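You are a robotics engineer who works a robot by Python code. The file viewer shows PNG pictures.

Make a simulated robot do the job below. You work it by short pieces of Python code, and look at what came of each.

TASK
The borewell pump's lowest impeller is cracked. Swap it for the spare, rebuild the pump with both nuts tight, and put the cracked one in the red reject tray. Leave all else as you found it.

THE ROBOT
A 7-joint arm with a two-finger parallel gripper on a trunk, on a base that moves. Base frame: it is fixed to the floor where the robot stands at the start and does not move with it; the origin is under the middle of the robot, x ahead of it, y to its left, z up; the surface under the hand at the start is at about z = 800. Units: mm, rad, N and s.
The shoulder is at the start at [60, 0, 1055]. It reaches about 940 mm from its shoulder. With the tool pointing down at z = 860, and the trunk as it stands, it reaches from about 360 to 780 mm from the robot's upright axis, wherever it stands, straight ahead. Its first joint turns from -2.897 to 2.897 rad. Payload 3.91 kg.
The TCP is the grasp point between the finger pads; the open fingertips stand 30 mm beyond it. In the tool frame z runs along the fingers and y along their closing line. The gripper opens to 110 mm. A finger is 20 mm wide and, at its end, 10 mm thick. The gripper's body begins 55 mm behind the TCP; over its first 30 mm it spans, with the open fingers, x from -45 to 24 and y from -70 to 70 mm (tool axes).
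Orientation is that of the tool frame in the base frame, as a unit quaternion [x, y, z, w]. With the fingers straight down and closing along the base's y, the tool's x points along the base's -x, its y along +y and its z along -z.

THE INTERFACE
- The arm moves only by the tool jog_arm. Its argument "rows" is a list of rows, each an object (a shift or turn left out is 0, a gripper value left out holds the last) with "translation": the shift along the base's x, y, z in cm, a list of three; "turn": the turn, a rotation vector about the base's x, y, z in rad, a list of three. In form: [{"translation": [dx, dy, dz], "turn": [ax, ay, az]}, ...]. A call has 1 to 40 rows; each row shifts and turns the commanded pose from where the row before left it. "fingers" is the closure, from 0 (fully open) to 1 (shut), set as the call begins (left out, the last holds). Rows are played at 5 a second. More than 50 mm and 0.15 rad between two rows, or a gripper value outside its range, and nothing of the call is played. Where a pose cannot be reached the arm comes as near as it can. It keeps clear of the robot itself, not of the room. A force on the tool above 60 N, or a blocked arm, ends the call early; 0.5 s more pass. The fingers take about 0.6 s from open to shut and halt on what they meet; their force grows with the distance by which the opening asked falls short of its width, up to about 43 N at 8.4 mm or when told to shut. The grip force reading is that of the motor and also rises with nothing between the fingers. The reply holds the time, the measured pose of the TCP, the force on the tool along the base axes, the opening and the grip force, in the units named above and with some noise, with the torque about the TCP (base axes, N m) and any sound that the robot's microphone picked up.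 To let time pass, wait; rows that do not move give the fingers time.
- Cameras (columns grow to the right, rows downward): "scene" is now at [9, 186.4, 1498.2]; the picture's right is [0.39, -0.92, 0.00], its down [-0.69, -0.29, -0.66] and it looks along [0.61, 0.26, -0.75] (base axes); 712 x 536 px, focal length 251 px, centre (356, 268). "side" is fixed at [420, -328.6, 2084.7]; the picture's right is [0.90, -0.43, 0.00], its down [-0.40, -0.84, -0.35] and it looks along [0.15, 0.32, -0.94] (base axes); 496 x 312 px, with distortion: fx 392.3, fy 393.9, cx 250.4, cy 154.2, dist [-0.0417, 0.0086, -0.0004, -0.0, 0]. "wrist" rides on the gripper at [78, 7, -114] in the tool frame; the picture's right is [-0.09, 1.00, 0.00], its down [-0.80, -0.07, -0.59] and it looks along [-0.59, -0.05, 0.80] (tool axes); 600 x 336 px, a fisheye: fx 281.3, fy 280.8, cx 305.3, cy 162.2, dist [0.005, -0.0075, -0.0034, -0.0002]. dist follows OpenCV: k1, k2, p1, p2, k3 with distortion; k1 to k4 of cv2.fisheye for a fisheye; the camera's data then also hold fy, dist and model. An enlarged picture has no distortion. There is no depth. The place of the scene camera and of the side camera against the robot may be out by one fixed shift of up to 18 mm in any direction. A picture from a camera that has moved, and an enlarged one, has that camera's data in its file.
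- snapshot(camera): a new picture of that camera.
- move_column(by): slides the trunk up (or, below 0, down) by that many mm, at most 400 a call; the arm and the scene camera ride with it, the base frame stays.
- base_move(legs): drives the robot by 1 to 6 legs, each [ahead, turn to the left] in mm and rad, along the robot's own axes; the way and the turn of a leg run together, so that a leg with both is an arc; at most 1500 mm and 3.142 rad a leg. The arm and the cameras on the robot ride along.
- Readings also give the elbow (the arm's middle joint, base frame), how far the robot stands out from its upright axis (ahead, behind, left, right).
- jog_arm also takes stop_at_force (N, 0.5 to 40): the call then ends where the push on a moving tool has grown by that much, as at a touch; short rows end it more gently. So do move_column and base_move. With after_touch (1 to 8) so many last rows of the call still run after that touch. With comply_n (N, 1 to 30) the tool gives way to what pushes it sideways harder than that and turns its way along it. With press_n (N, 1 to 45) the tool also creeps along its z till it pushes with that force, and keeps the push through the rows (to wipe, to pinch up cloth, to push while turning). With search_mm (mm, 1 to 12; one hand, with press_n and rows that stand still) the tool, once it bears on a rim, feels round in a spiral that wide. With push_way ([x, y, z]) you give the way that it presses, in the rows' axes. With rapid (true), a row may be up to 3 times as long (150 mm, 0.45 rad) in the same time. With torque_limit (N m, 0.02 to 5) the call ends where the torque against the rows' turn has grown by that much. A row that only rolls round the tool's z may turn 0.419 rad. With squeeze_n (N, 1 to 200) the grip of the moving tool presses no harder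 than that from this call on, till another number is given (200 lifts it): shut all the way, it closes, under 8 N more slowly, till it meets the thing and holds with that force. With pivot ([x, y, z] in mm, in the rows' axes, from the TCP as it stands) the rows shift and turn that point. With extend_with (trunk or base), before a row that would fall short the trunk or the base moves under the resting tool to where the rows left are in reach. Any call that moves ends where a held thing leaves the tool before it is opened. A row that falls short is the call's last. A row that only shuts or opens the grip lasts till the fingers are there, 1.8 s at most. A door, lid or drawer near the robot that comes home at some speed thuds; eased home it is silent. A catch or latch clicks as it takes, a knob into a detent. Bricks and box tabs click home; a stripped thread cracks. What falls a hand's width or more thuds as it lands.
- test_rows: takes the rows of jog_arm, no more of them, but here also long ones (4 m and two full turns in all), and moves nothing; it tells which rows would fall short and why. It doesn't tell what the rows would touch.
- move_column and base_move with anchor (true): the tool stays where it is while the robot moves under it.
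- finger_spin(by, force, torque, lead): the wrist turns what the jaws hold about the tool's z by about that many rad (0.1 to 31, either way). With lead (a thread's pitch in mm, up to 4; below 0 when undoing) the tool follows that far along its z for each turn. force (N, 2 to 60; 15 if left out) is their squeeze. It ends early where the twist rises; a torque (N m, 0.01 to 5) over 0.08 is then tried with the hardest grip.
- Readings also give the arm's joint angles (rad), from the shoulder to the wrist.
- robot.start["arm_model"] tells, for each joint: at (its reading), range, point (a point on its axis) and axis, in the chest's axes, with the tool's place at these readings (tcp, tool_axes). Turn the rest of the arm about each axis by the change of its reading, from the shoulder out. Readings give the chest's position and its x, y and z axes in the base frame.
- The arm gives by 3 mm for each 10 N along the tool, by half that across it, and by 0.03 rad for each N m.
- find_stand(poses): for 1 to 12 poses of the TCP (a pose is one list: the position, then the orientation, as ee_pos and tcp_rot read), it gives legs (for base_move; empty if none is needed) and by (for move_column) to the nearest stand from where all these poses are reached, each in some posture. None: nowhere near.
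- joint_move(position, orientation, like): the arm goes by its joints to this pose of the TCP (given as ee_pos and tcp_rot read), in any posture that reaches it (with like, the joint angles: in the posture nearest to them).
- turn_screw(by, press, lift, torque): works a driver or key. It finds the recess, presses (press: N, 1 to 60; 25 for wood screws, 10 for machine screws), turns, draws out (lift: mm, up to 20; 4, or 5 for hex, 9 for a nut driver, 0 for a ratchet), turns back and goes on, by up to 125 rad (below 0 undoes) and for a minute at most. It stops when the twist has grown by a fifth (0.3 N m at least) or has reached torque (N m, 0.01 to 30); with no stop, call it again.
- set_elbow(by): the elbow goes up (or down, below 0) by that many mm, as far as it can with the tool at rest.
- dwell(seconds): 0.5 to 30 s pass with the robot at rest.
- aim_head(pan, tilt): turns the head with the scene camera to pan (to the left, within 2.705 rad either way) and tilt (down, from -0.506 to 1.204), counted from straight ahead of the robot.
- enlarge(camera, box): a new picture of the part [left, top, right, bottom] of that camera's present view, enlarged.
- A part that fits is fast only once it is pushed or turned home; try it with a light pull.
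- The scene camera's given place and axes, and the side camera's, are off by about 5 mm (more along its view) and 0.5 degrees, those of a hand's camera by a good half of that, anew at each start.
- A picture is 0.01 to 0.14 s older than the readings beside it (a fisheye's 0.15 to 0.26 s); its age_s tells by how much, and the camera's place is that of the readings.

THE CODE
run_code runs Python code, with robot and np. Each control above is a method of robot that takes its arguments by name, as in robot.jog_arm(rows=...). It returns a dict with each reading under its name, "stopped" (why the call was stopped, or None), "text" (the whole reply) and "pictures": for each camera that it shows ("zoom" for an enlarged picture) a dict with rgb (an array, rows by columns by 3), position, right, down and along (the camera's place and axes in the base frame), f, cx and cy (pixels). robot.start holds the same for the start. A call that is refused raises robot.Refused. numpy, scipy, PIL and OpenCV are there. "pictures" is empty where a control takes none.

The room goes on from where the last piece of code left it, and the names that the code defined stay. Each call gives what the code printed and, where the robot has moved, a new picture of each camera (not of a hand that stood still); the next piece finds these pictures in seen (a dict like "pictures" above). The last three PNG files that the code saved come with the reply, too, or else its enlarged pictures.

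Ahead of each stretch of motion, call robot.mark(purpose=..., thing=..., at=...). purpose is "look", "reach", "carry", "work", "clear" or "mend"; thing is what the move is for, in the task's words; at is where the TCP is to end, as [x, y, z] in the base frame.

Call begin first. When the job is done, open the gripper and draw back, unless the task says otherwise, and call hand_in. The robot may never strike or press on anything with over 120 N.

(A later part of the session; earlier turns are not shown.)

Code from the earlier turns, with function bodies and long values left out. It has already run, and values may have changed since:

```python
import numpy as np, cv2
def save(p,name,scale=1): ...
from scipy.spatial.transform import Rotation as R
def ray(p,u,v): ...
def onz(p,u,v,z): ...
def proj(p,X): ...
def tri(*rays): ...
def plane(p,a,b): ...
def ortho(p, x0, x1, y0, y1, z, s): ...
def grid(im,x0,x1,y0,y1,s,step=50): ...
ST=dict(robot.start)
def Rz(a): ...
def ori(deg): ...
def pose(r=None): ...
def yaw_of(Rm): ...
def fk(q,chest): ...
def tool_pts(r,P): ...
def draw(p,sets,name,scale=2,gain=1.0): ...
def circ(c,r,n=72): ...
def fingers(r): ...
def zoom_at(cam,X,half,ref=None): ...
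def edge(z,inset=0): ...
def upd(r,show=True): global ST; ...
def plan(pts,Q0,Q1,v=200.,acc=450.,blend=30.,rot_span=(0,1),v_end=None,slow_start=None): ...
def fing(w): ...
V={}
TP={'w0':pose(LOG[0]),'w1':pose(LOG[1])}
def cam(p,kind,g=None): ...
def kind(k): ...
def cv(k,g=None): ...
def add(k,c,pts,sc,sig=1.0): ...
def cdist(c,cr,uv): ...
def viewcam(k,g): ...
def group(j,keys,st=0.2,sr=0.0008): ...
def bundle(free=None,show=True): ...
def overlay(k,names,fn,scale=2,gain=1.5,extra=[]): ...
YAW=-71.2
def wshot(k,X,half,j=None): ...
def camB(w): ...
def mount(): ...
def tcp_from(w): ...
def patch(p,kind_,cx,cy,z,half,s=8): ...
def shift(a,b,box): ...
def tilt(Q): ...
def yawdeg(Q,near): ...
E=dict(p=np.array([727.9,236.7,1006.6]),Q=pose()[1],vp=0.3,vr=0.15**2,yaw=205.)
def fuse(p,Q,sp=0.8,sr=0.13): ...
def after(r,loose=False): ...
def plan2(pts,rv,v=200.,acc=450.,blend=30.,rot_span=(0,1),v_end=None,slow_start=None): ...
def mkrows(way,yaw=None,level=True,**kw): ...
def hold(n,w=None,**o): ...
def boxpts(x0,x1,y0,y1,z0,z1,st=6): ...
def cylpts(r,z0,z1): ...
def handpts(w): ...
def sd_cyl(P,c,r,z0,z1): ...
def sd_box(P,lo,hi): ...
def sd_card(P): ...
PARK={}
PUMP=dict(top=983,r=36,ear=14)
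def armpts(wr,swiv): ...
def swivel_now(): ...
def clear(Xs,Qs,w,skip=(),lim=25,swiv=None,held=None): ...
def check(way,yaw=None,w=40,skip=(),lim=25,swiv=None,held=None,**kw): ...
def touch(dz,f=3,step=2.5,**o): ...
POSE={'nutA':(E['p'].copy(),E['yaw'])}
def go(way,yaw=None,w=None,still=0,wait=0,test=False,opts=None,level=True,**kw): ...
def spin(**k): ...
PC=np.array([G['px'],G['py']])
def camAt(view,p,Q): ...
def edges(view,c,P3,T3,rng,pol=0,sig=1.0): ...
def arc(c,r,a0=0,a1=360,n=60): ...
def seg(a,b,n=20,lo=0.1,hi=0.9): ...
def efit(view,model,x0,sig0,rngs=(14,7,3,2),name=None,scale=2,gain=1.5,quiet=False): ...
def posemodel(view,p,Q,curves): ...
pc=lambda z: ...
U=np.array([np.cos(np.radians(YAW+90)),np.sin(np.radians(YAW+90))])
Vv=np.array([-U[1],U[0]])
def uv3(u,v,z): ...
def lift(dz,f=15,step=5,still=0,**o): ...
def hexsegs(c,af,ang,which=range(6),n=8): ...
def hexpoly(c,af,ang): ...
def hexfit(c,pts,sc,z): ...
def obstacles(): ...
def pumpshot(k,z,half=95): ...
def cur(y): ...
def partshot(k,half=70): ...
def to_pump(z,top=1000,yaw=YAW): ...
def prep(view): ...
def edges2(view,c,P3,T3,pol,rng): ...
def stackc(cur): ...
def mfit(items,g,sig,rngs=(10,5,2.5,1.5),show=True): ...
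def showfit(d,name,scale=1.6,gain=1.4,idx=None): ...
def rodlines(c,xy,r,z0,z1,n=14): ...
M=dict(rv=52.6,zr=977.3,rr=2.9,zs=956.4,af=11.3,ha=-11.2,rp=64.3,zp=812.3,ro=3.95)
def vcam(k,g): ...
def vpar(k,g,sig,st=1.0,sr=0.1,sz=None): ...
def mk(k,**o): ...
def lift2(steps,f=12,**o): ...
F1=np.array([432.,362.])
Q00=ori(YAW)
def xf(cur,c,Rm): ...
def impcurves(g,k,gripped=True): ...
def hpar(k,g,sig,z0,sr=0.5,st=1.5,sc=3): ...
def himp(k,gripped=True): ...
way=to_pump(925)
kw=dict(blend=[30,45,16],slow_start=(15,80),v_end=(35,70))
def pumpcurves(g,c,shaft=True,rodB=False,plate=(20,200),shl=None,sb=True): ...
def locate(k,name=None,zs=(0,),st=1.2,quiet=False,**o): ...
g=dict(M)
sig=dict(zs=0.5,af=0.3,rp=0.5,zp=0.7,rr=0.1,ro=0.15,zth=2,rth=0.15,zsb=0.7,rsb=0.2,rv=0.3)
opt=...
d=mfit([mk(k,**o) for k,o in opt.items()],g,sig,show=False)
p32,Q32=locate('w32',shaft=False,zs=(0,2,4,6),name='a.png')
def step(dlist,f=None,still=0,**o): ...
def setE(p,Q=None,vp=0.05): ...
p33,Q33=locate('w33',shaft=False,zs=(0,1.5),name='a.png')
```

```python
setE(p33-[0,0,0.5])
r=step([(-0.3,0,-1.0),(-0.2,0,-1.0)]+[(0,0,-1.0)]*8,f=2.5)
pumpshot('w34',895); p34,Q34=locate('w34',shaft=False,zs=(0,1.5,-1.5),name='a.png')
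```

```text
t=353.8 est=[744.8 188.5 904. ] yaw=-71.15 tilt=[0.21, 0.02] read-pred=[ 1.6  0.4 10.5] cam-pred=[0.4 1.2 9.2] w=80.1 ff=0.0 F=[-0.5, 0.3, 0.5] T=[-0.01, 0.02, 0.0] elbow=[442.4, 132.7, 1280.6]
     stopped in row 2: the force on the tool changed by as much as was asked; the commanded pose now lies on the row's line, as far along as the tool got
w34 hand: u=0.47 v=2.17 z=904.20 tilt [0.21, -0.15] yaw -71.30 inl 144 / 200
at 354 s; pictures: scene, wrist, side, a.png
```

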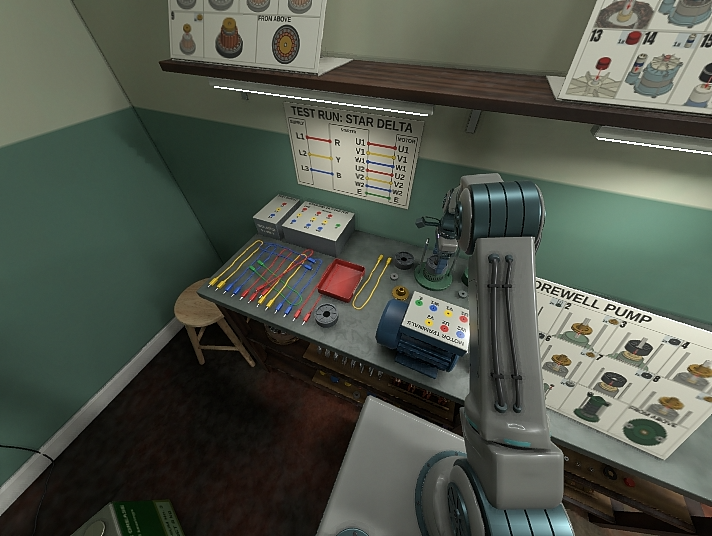

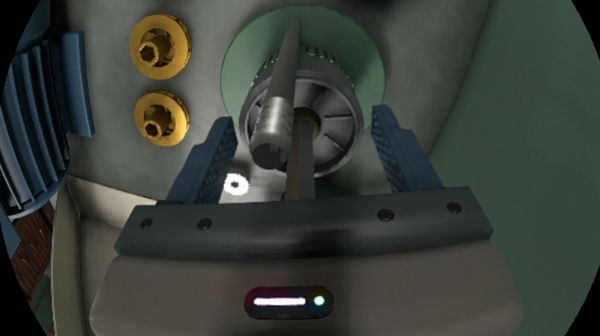

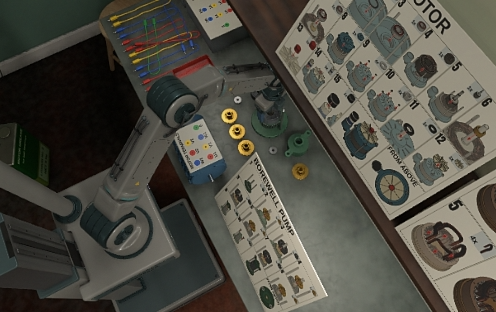

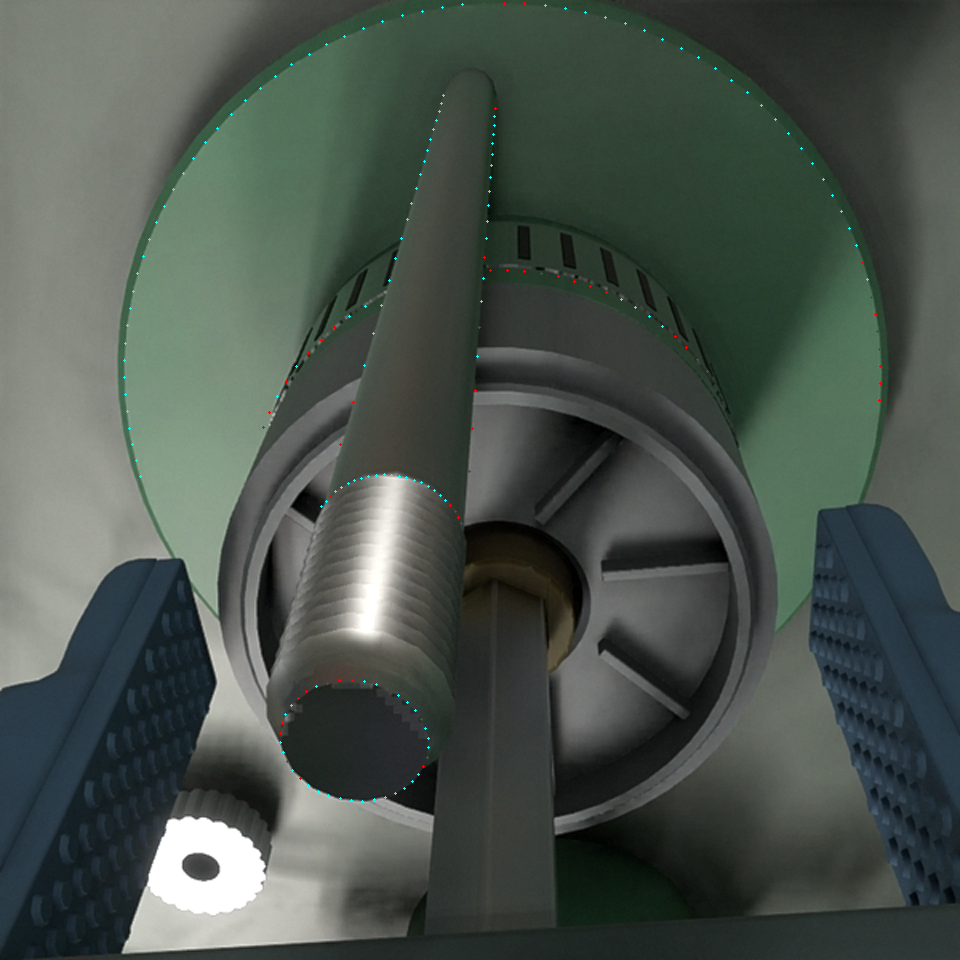

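```python
DM=dict(dro=36.1,dh=26.,dlo=32.3,dli=30.6,dlh=29.,dhr=12.7,dhz=20.)
def difcurves(g,k,rng=None):
    z=lambda h:(0,0,h); a0=YAW+180
    cur=[arc(z(g['dh']),g['dro'],a0-70,a0+70,50),arc(z(g['dlh']),g['dli'],a0-170,a0+170,90),arc(z(g['dlh']),g['dlo'],a0-170,a0+170,90)]
    if rng!='on': cur+=[arc(z(0),g['dro'],a0-50,a0+50,40),arc(z(g['dhz']),g['dhr'],a0-170,a0+170,40)]
    Rm=R.from_rotvec(np.radians(np.r_[g[k+'A']*U+g[k+'B']*Vv,0]))
    return xf(cur,np.r_[g[k+'U']*U+g[k+'V']*Vv,g[k+'Z']],Rm)
def hdif(k,rng=None): return (V[k],lambda g:(camAt(V[k],np.zeros(3),Q00),difcurves(g,k,rng)))
g=dict(DM); sig=dict(dlo=0.7,dli=0.7,dlh=1,dhr=0.5,dhz=2)
for k,z0,v0 in (('w20',-37.6,-0.4),('w28',-44.6,-0.7),('w19',-37.6,-0.4),('w27',-44.6,-0.7)): hpar(k,g,sig,z0); g[k+'V']=v0; sig.pop(k+'C')
d=mfit([hdif(k) for k in ('w20','w28','w19','w27')],g,sig,rngs=(6,4,2.5,1.5)); showfit(d,'a.png',1.3,1.6,idx=(0,1))
DM.update({k:d[k] for k in ('dlo','dli','dlh','dhr','dhz')})
g=dict(DM); sig={}; hpar('w34',g,sig,-54); g['w34V']=-2.7; g['w34U']=-0.8; sig.pop('w34C')
d=mfit([hdif('w34','on')],g,sig,rngs=(6,4,2.5,1.5)); showfit(d,'b.png',1.5,1.5)
print('wall top under TCP',d['w34Z']+26,' overlap',d['w34Z']+26+30)
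```

```text
dlo=32.12±0.02 dli=30.61±0.02 dlh=28.87±0.09 dhr=12.07±0.02 dhz=20.98±0.10 w20U=-0.02±0.04 w20V=0.22±0.05 w20Z=-38.37±0.15 w20A=0.28±0.06 w20B=0.25±0.08 w28U=0.06±0.04 w28V=-0.05±0.05 w28Z=-44.36±0.15 w28A=0.03±0.06 w28B=-0.05±0.09 w19U=0.03±0.04 w19V=0.22±0.06 w19Z=-38.43±0.16 w19A=0.28±0.07 w19B=0.20±0.09 w27U=0.09±0.04 w27V=-0.03±0.06 w27Z=-44.39±0.16 w27A=0.22±0.07 w27B=-0.06±0.09 inl ['288/310', '289/310', '248/310', '267/310']
w34U=-0.79±0.07 w34V=-2.23±0.10 w34Z=-52.87±0.10 w34A=0.04±0.14 w34B=0.04±0.15 inl ['167/230']
wall top under TCP -26.867362478451774  overlap 3.132637521548226
at 354 s; pictures: a.png, b.png
```

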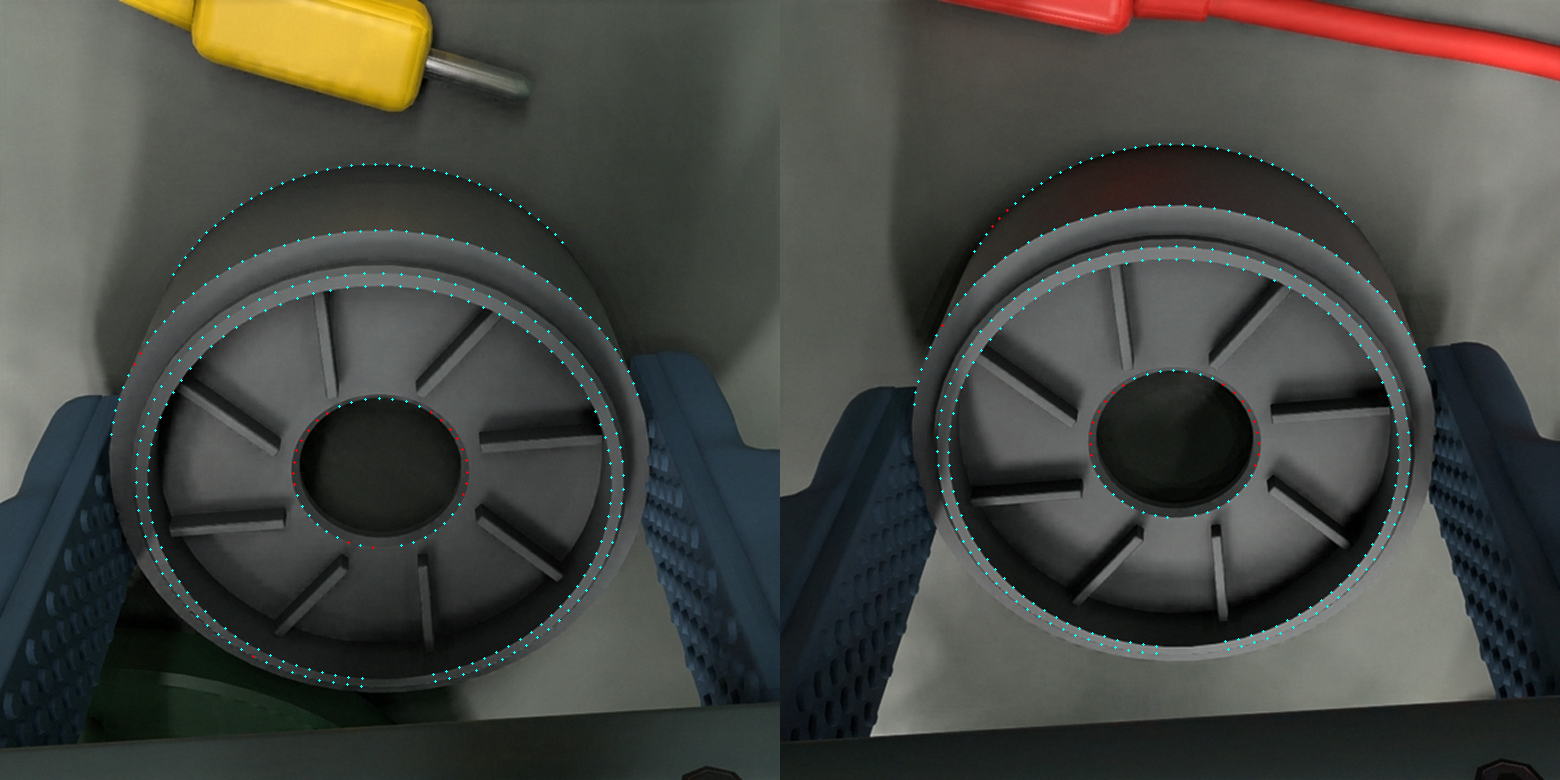

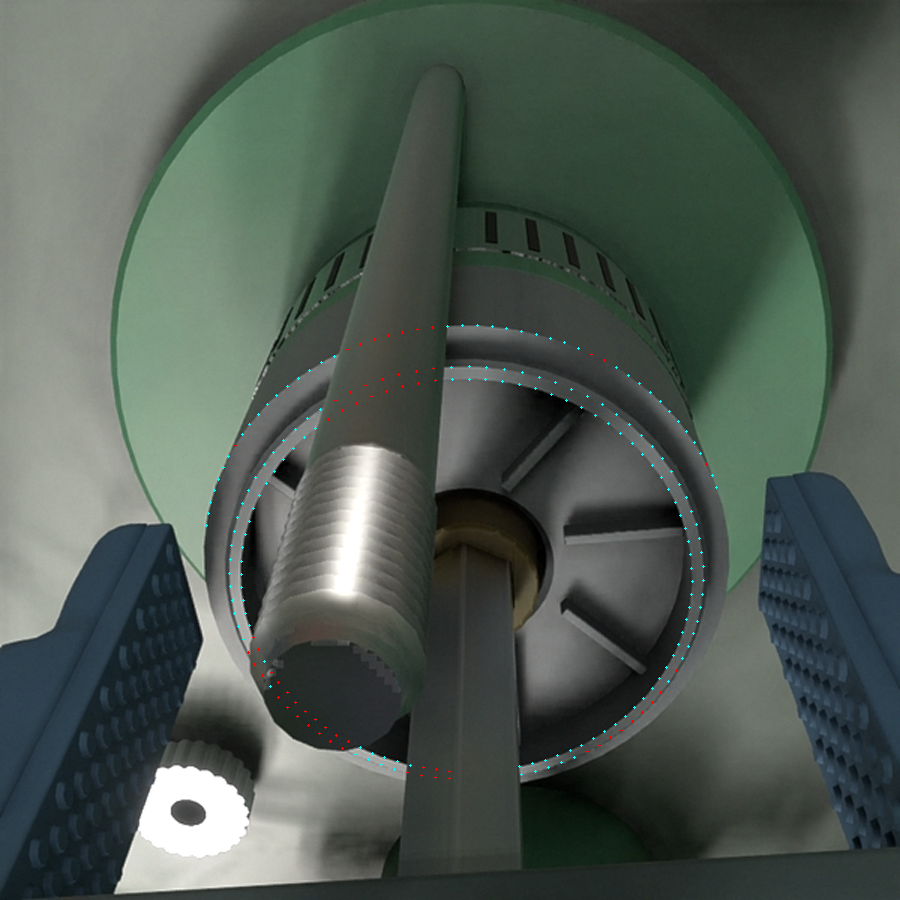

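```python
setE(p34)
r=step([(-0.6,0,0)],still=3,w=0,squeeze_n=16)
pumpshot('w35',895); p35,Q35=locate('w35',shaft=False,zs=(0,1.5,-1.5))
POSE['D1_on']=(p35,Q35,E['yaw'])
robot.mark(purpose='carry',thing='lowest diffuser',at=[F1[0],F1[1],853])
if abs(r['gripper_width']-72)<1.5:
    r=lift2([0.7,1,1.5,2,3,4]+[5]*21+[2],f=8)
    pumpshot('w36',950); overlay('w36',[],'a.png',1.4,1.4)
    V['c36']=zoom_at('scene',[745,186,920],59); overlay('c36',[],'b.png',1.6,1.6)
```

```text
t=355.7 est=[744.  187.9 904.1] yaw=-71.20 tilt=[0.05, -0.03] read-pred=[ 1.  -0.2  0.4] cam-pred=[ 0.2  0.7 -1.1] w=72.0 ff=13.7 F=[0.1, -0.4, 0.2] T=[0.01, -0.02, 0.01] elbow=[442.4, 134.8, 1283.3]
     mean force: [-0.14, -0.42, 0.52]
w35 hand: u=-0.07 v=2.04 z=904.09 tilt [-0.1, -0.23] yaw -71.30 inl 141 / 200
t=361.8 est=[ 743.9  188.1 1023.4] yaw=-71.18 tilt=[0.01, -0.04] read-pred=[-0.7  0.8  1.5] cam-pred=[ 0.3  1.4 -0.5] w=72.0 ff=13.0 F=[-0.2, -0.1, -1.6] T=[-0.02, 0.0, 0.0] elbow=[409.6, 119.3, 1320.8]
at 362 s; pictures: scene, wrist, side, a.png, b.png
```

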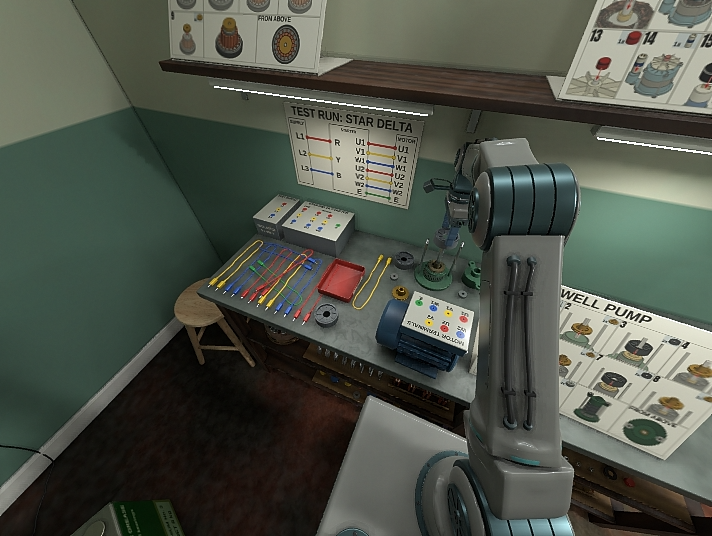

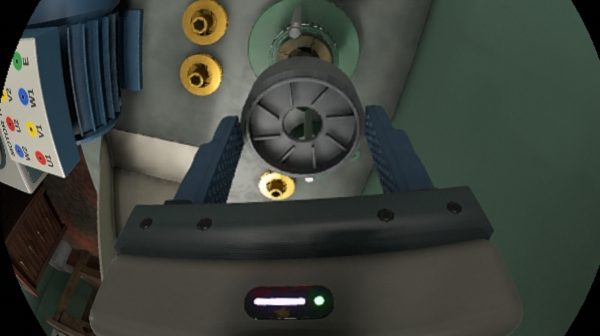

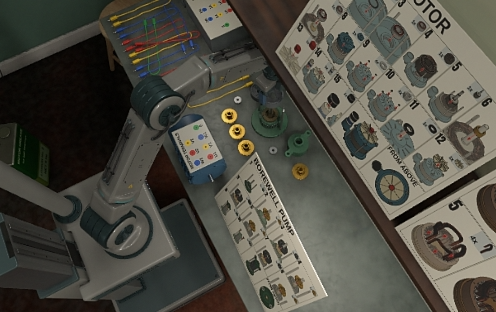

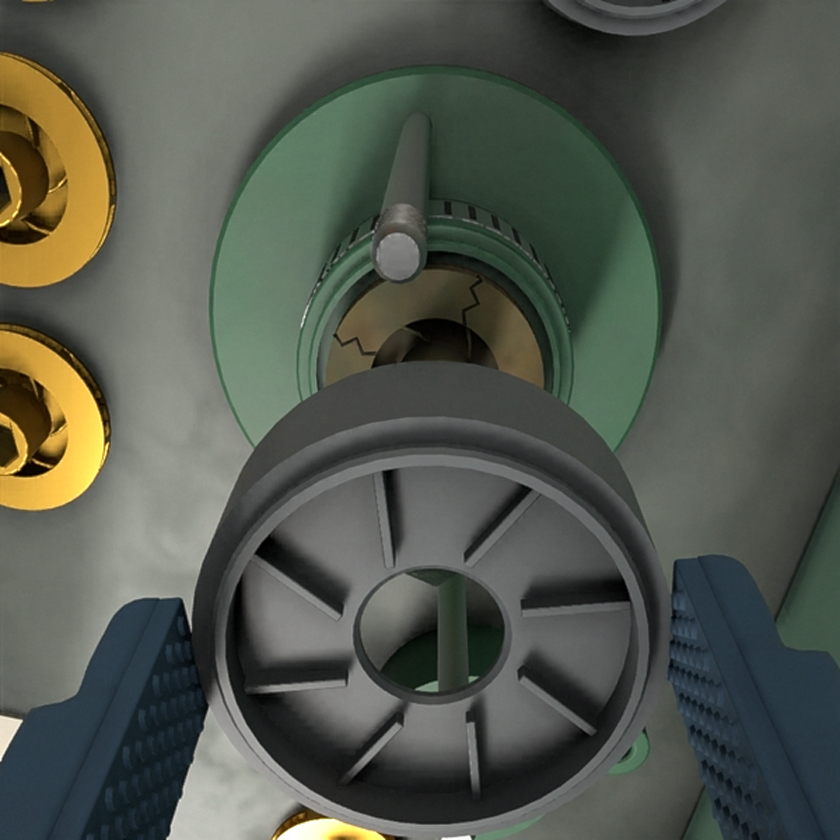

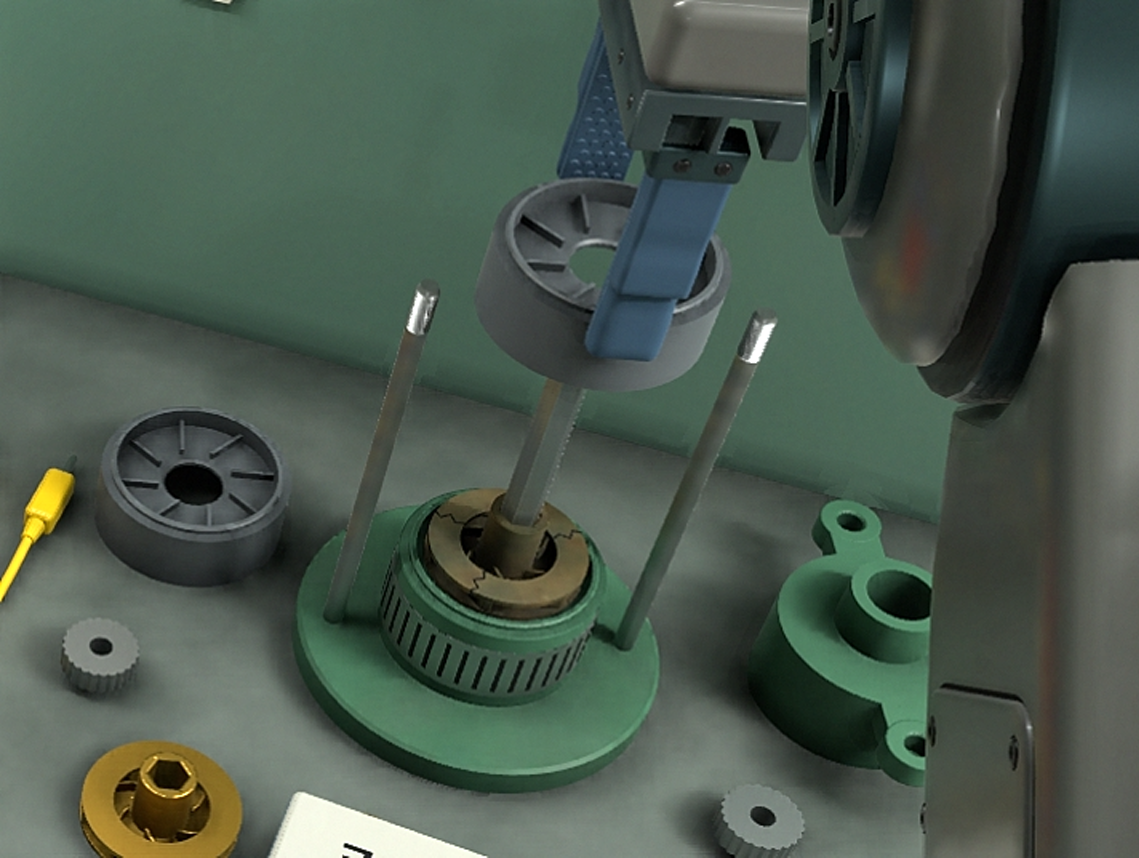

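```python
def indif(k,z0,v0=0,u0=0,rng=None,name=None):
    g=dict(DM); sig={}; hpar(k,g,sig,z0,sr=1.0); g[k+'V']=v0; g[k+'U']=u0; sig.pop(k+'C')
    d=mfit([hdif(k,rng)],g,sig,rngs=(10,6,3,1.5))
    if name: showfit(d,name,1.4,1.6)
    return {a:d[k+a] for a in 'UVZAB'}
h=indif('w36',-52.9,-2.2); p36,Q36=locate('w36',shaft=False,zs=(0,-1.5))
PUMP.update(top=860)
p=E['p']
way=[uv3(-62,0,p[2]+3),(585,320,1048),(F1[0]+14,F1[1],1005),(F1[0],F1[1],930),(F1[0],F1[1],859)]
kw=dict(blend=[35,60,50,25],v=160,acc=300)
check(way,YAW,72,lim=25,held=(36,23,29),**kw)
if abs(h['Z']+52.9)<0.8:
    r=go(way,yaw=YAW,**kw)
    if not r['stopped']: r=touch(13,2)
    partshot('w37',90); h=indif('w37',-52.9,-2.2,name='a.png')
    V['s37']=zoom_at('side',[745,186,900],42); overlay('s37',[],'b.png',2.4,1.6)
```

```text
w36U=0.09±0.04 w36V=-1.86±0.05 w36Z=-52.91±0.06 w36A=0.34±0.06 w36B=0.08±0.10 inl ['292/310']
w36 hand: u=-0.05 v=2.45 z=1021.30 tilt [-0.23, -0.22] yaw -71.22 inl 171 / 200
swivel 11 held-D2 10 at [432, 362, 866]; held-motor 10 at [534, 335, 1032]; held-rodA 10 at [744, 188, 1023]; held-rodB 15 at [744, 188, 1023]; held-shaft 16 at [721, 179, 1025]; body-motor 22 at [432, 362, 912]
t=366.3 est=[432.1 362.1 858.6] yaw=-71.21 tilt=[-0.06, 0.0] read-pred=[ 0.6  0.5 -1.2] cam-pred=[ 0.3  0.1 -2.3] w=72.0 ff=12.9 F=[0.4, -0.5, 0.1] T=[0.02, 0.0, 0.03] elbow=[290.3, 212.7, 1348.2]
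t=367.8 est=[432.2 361.6 850.7] yaw=-71.24 tilt=[-0.3, -0.01] read-pred=[-0.7 -0.9  6. ] cam-pred=[0.8 0.  4.3] w=72.0 ff=12.9 F=[-0.6, -0.4, 0.0] T=[-0.02, -0.01, 0.01] elbow=[292.6, 213.8, 1345.3]
     stopped in row 5: the force on the tool changed by as much as was asked; the commanded pose now lies on the row's line, as far along as the tool got
w37U=0.07±0.04 w37V=-1.81±0.04 w37Z=-52.82±0.06 w37A=0.42±0.06 w37B=0.12±0.09 inl ['285/310']
at 368 s; pictures: scene, wrist, side, a.png, b.png
```

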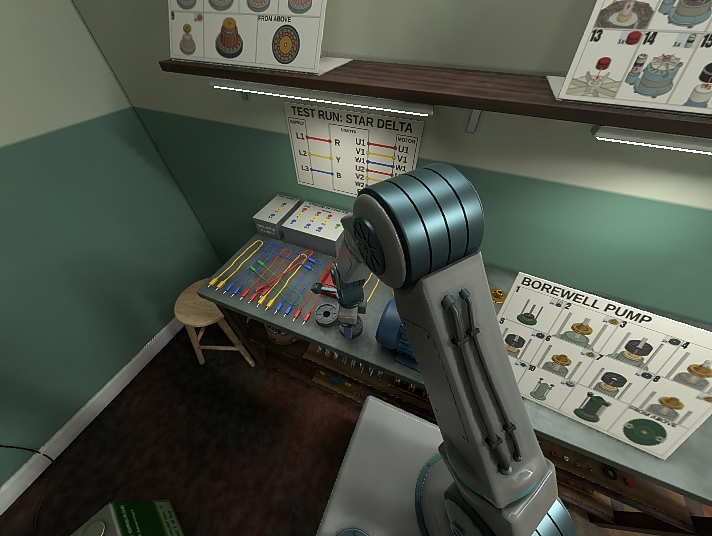

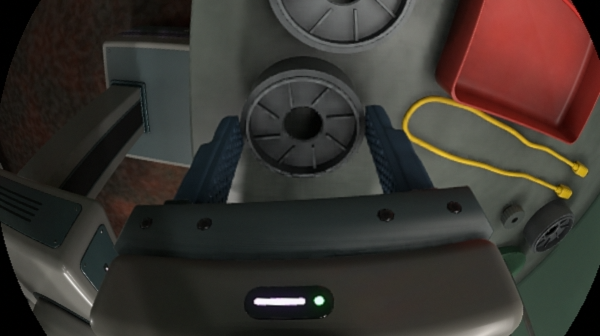

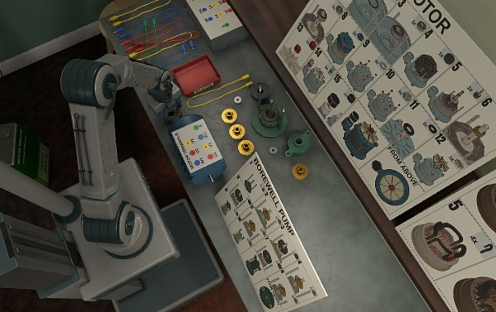

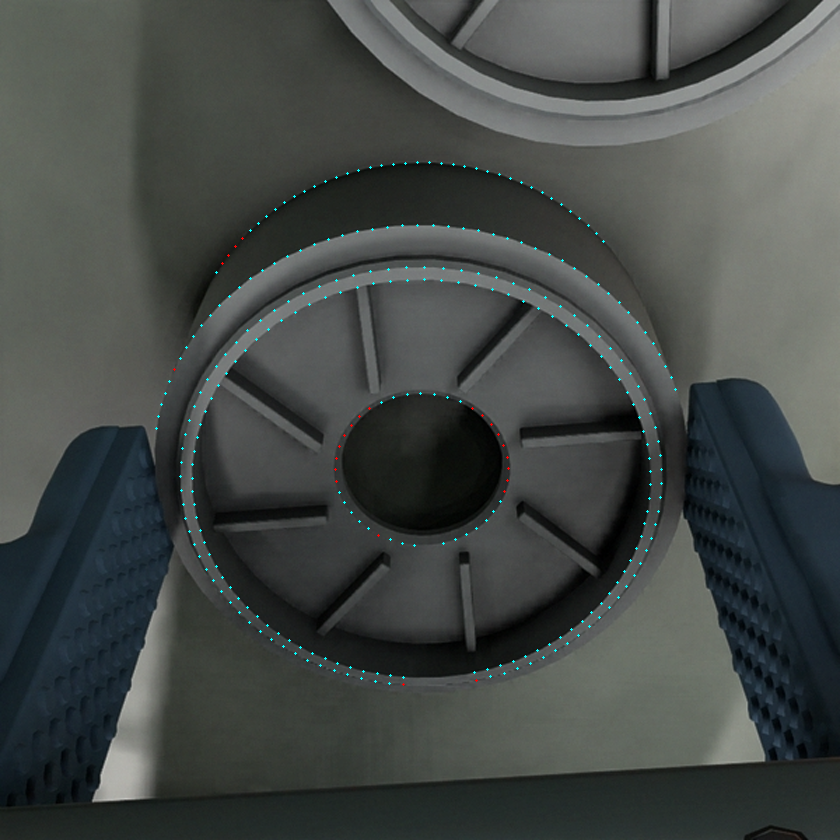

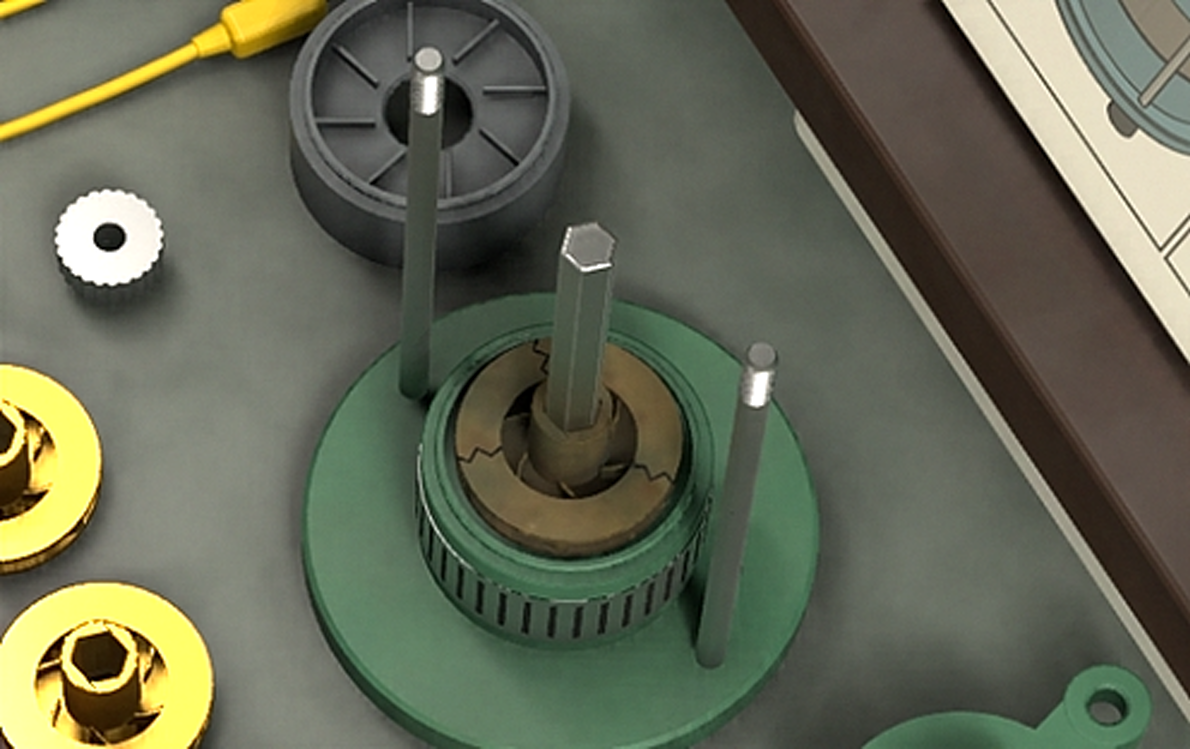

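```python
POSE['D1']=(E['p'].copy(),E['Q'],E['yaw']); PARK['D1']=(tuple(E['p'][:2]),36,28)
from scipy.spatial.transform import Slerp
def rowsQ(way,Q1,p0=None,Q0=None,**kw):
    Q0=E['Q'] if Q0 is None else Q0; p0=E['p'] if p0 is None else p0
    rv=(Q1*Q0.inv()).as_rotvec(); Xs,fs=plan2([p0]+list(way),rv,**kw); Qs=[R.from_rotvec(rv*f)*Q0 for f in fs]
    return [{'translation':[float(a) for a in (Xs[i+1]-Xs[i])/10],'turn':[float(a) for a in rv*(fs[i+1]-fs[i])]} for i in range(len(fs)-1)],Xs,Qs
def goQ(way,Q1,yaw,w=None,wait=0,still=0,opts=None,**kw):
    rows,Xs,Qs=rowsQ(way,Q1,**kw); Z=[{'translation':[0,0,0]}]; o=dict(opts or {})
    if w is not None: o['fingers']=fing(w)
    r=robot.jog_arm(rows=Z*wait+rows+Z*still,**o); E.update(p=Xs[-1].copy(),Q=Qs[-1],yaw=yaw); E['vp']+=0.2**2; E['vr']+=0.03**2
    return after(r)
def clear(Xs,Qs,w,skip=(),lim=25,swiv=None,held=None):
    H=handpts(w); O=obstacles(); best={}; sw=swivel_now() if swiv is None else swiv
    if held is not None: H['held']=held if isinstance(held,np.ndarray) else np.vstack([cylpts(held[0],30+held[1],30+held[1]-held[2])])
    for X,Q in zip(Xs,Qs):
        for hn,hp in H.items():
            P=X+Q.apply(hp)
            for on,f in O.items():
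                if on in skip or (hn,on) in skip: continue
                d=f(P).min()
                if d<best.get((hn,on),(1e9,))[0]: best[(hn,on)]=(d,X)
        A,rad,_=armpts(X+Q.apply([0,0,-205]),sw)
        for on,f in O.items():
            d=(f(A)-rad).min()
            if d<best.get(('arm',on),(1e9,))[0]: best[('arm',on)]=(d,X)
    print('swivel',round(np.degrees(sw)),'; '.join(f"{a}-{b} {d:.0f} at {np.round(X).astype(int).tolist()}" for (a,b),(d,X) in sorted(best.items(),key=lambda t:t[1][0]) if d<lim))
TH=35.
QT=R.from_rotvec(-np.radians(TH)*np.r_[Vv,0])*ori(YAW+90)
print(QT.apply([0,0,1]).round(3).tolist(),QT.apply([1,0,0]).round(3).tolist())
TIP=uv3(1.5,0,867.5); GT=TIP-QT.apply([0,0,30]); print(GT)
p=E['p'].copy(); p1=np.r_[p[:2],885]
way=[(p[0]+4,p[1]+4,1010),(580,315,1050),uv3(-62,8,1030),GT+np.r_[-14*U,60],GT+np.r_[-3.5*U,15]]
kwT=dict(blend=[55,60,40,30],rot_span=(0.12,0.8),v_end=(50,80))
PUMP.update(top=859)
rows,Xs,Qs=rowsQ(way,QT,p0=p1,**kwT); clear(list(Xs)+[GT],Qs+[QT],32,lim=30)
print(len(rows),robot.test_rows(rows=[{'translation':[0,0,(885-p[2])/10]}]+rows)['text'])
```

```text
[0.543, 0.185, -0.819] [-0.775, -0.264, -0.574]
[729.8 180.8 892.1]
swivel 4 finger-stack 3 at [730, 181, 892]; finger-shaft 9 at [721, 178, 931]; body-shaft 11 at [730, 181, 892]; finger-rodA 18 at [730, 181, 892]; finger-rodB 18 at [730, 181, 892]; cam-motor 22 at [721, 178, 931]; body-motor 22 at [432, 362, 885]; body-rodA 24 at [730, 181, 892]; body-rodB 24 at [730, 181, 892]; finger-D1 25 at [432, 362, 885]
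21 every row is in reach
at 368 s; pictures: scene, wrist, side
```

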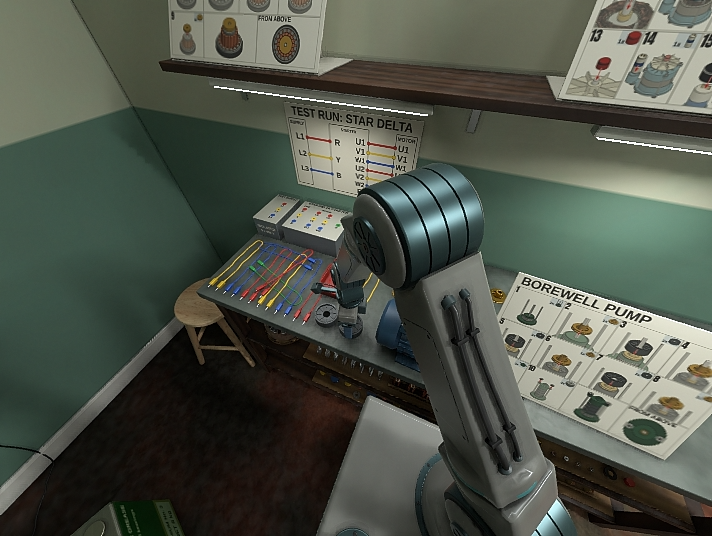

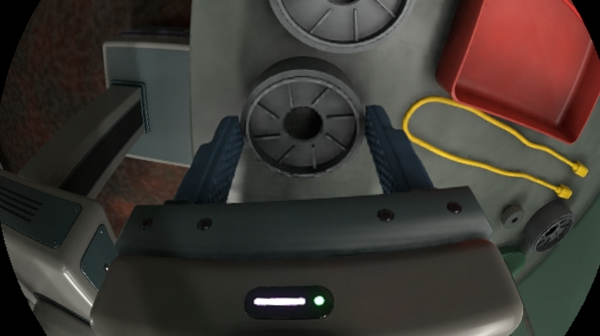

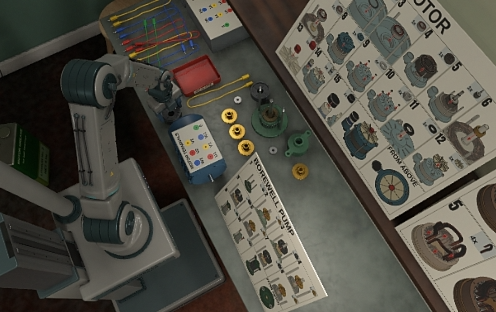

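```python
robot.mark(purpose='clear',thing='lowest diffuser',at=list(p1))
r=go([p1],w=80,wait=3,v=120)
robot.mark(purpose='reach',thing='cracked impeller',at=list(GT))
r=goQ(way,QT,YAW+90,w=32,still=2,**kwT)
print(ST['joint angles'])
wshot('w38',uv3(0,0,880),110); TP['w38']=(E['p'].copy(),E['Q'])
cw=camAt(V['w38'],*TP['w38'])
draw(cw,[(circ(pc(858.7),27.9),(0,255,255)),(circ(pc(875.3),9.8),(0,255,255)),(circ(pc(M['zp']),M['rp']),(0,255,255))],'a.png',1.8,1.5)
V['s38']=zoom_at('side',[735,180,920],42); overlay('s38',[],'b.png',2.4,1.6)
```

```text
t=369.7 est=[431.5 362.  885.6] yaw=-71.22 tilt=[-0.09, 0.0] read-pred=[-1.4 -0.2  1.1] cam-pred=[-1.2  0.1  1.6] w=80.3 ff=0.1 F=[0.8, 0.4, -0.2] T=[0.0, 0.02, -0.01] elbow=[276.6, 200.0, 1364.8]
t=374.6 est=[726.7 179.8 906.8] yaw=18.74 tilt=[10.59, -31.08] read-pred=[ 0.7  0.5 -0.5] cam-pred=[ 0.4  0.1 -0.9] w=32.1 ff=0.0 F=[0.3, -0.5, -0.8] T=[-0.03, 0.01, 0.01] elbow=[403.7, 69.3, 1341.7]
     mean force: [-0.09, -0.01, -0.1]
[-0.211, 0.609, 0.04, 1.944, -0.175, -0.021, 0.134]
at 375 s; pictures: scene, wrist, side, a.png, b.png
```

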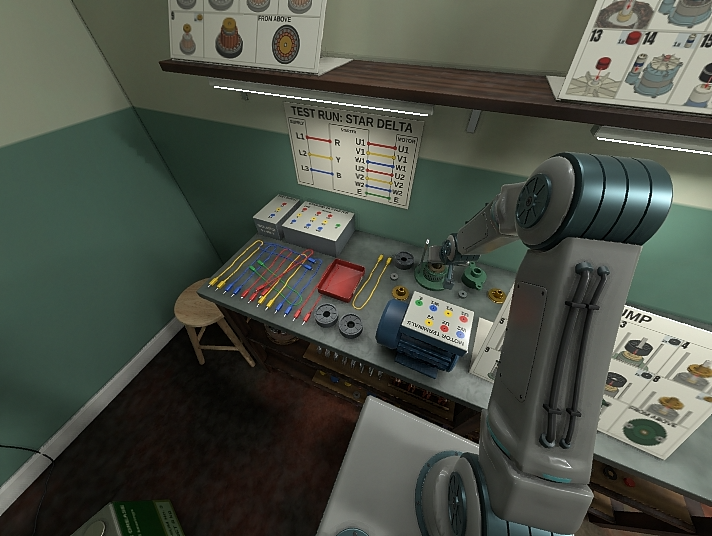

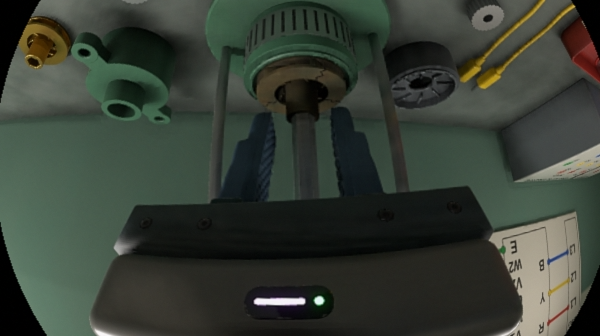

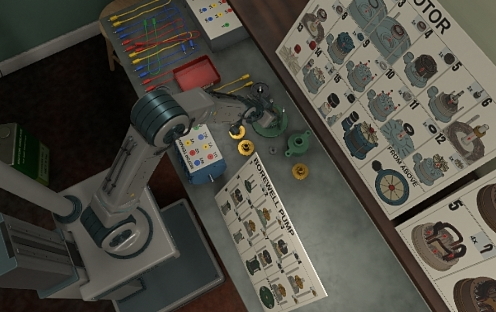

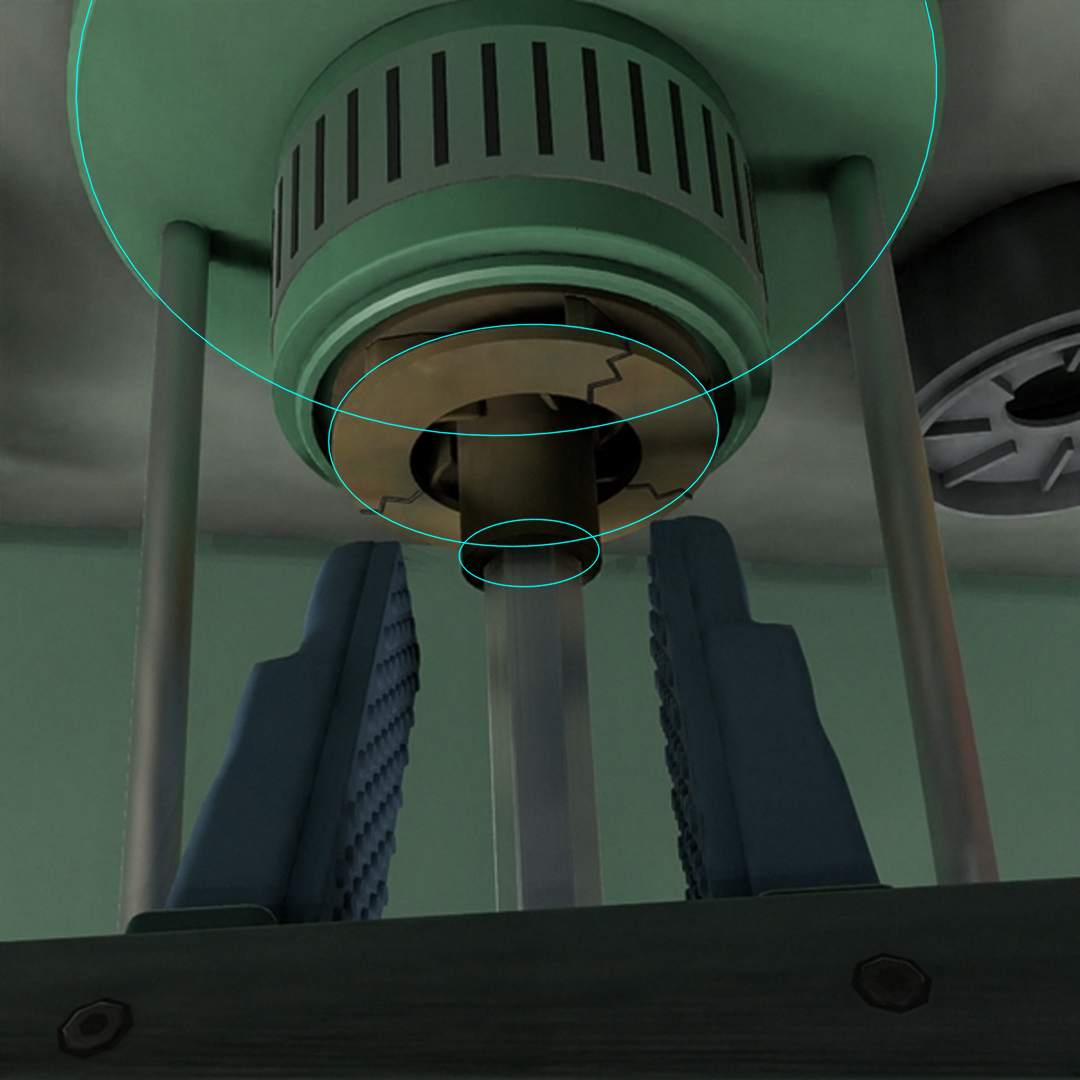

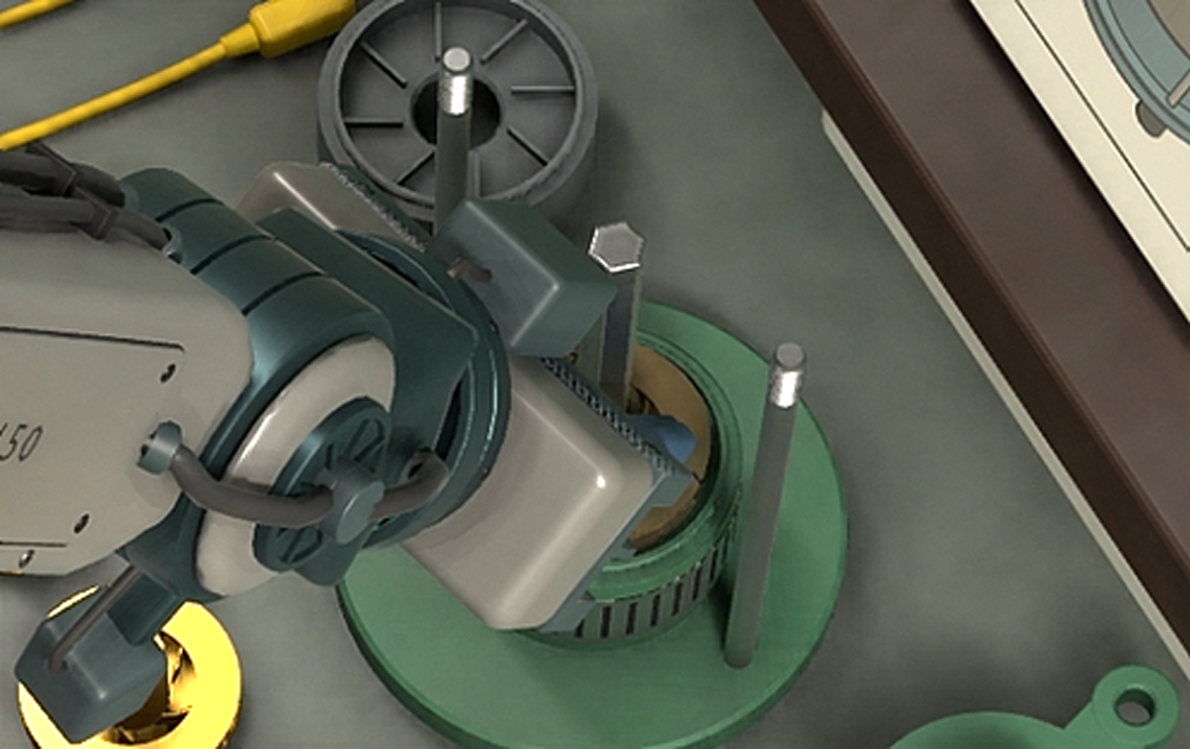

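```python
def sidecurves(g,c):
    A=PC+Vv*g['rv']; Bq=PC-Vv*g['rv']; a0=YAW+90+180
    return [arc((*PC,g['zp']),g['rp'],a0+50,a0+110,25)+(1,),arc((*PC,g['zp']),g['rp'],a0-110,a0-50,25)+(1,),arc((*PC,g['zd']),27.9,a0-80,a0+80,50),arc((*PC,g['zd']),16.9,a0-120,a0+120,40),
            arc((*PC,g['zrim']),36.0,a0-60,a0+60,40)]+rodlines(c,A,3.8,822,925,20)+rodlines(c,Bq,3.8,822,925,20)+rodlines(c,PC,9.8,862,873,8)
g=dict(M,zd=858.9,zrim=850.3); sig=dict(zd=0.7,zrim=0.5); vpar('w38',g,sig,st=2.0); g['w38z']=-2
d=mfit([(V['w38'],lambda g:(vcam('w38',g),sidecurves(g,vcam('w38',g))))],g,sig); showfit(d,'a.png',1.6,1.6)
p38=TP['w38'][0]+np.r_[d['w38u']*U+d['w38v']*Vv,d['w38z']]
e=GT-p38; print('to go: du=%.2f dv=%.2f dz=%.2f'%(e[:2]@U,e[:2]@Vv,e[2]))
```

```text
zd=859.38±0.27 zrim=849.74±0.27 w38u=-0.55±0.13 w38v=-0.42±0.07 w38z=-1.22±0.28 w38a=0.05±0.06 w38b=-0.01±0.09 w38c=-0.03±0.09 inl ['164/276']
to go: du=3.82 dv=0.38 dz=-13.53
at 375 s; pictures: a.png
```

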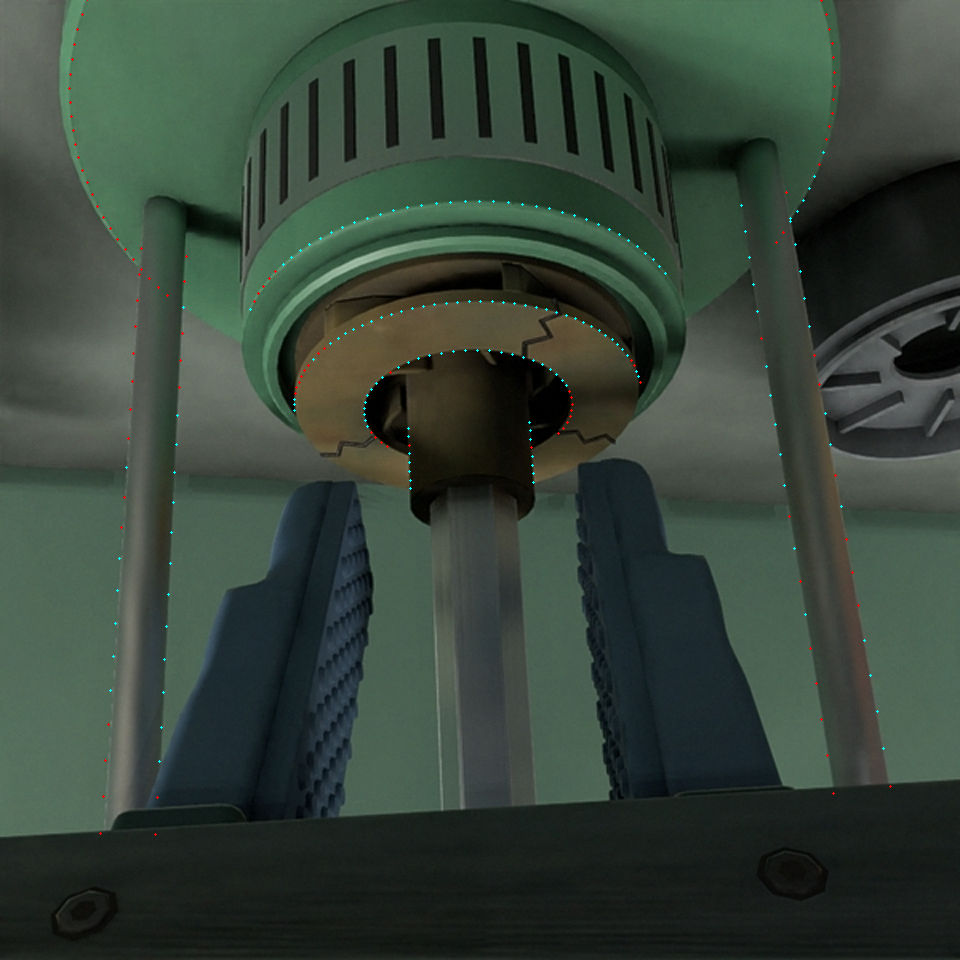

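```python
setE(p38)
r=step([(1.2,0.2,-4),(1.3,0.1,-4.5),(0.8,0,-3),(0.3,0,-1.5)],f=3)
if not r['stopped']: hold(3,w=0,squeeze_n=30)
wshot('w39',uv3(0,0,880),110); TP['w39']=(E['p'].copy(),E['Q'])
g=dict(M,zd=859.4,zrim=849.75); sig={}; vpar('w39',g,sig,st=1.5)
d=mfit([(V['w39'],lambda g:(vcam('w39',g),sidecurves(g,vcam('w39',g))))],g,sig); showfit(d,'a.png',1.6,1.6)
```

```text
t=376.0 est=[729.8 180.7 892.7] yaw=18.72 tilt=[10.61, -31.06] read-pred=[0.9 0.9 1.6] cam-pred=[ 0.4 -0.3 -0.2] w=32.1 ff=0.1 F=[-0.3, -0.4, 0.3] T=[0.03, -0.03, -0.01] elbow=[408.8, 77.4, 1336.5]
t=377.2 est=[729.9 180.8 892.9] yaw=18.70 tilt=[10.63, -31.05] read-pred=[0.8 1.1 1.8] cam-pred=[ 0.4 -0.1 -0. ] w=19.3 ff=25.8 F=[-0.1, -0.3, 0.5] T=[-0.04, 0.0, -0.01] elbow=[408.8, 77.4, 1336.5]
     mean force: [-0.51, 0.6, 0.14]
w39u=-0.10±0.11 w39v=-0.42±0.06 w39z=-0.71±0.08 w39a=0.10±0.05 w39b=-0.01±0.09 w39c=-0.04±0.09 inl ['131/276']
at 377 s; pictures: scene, wrist, side, a.png
```

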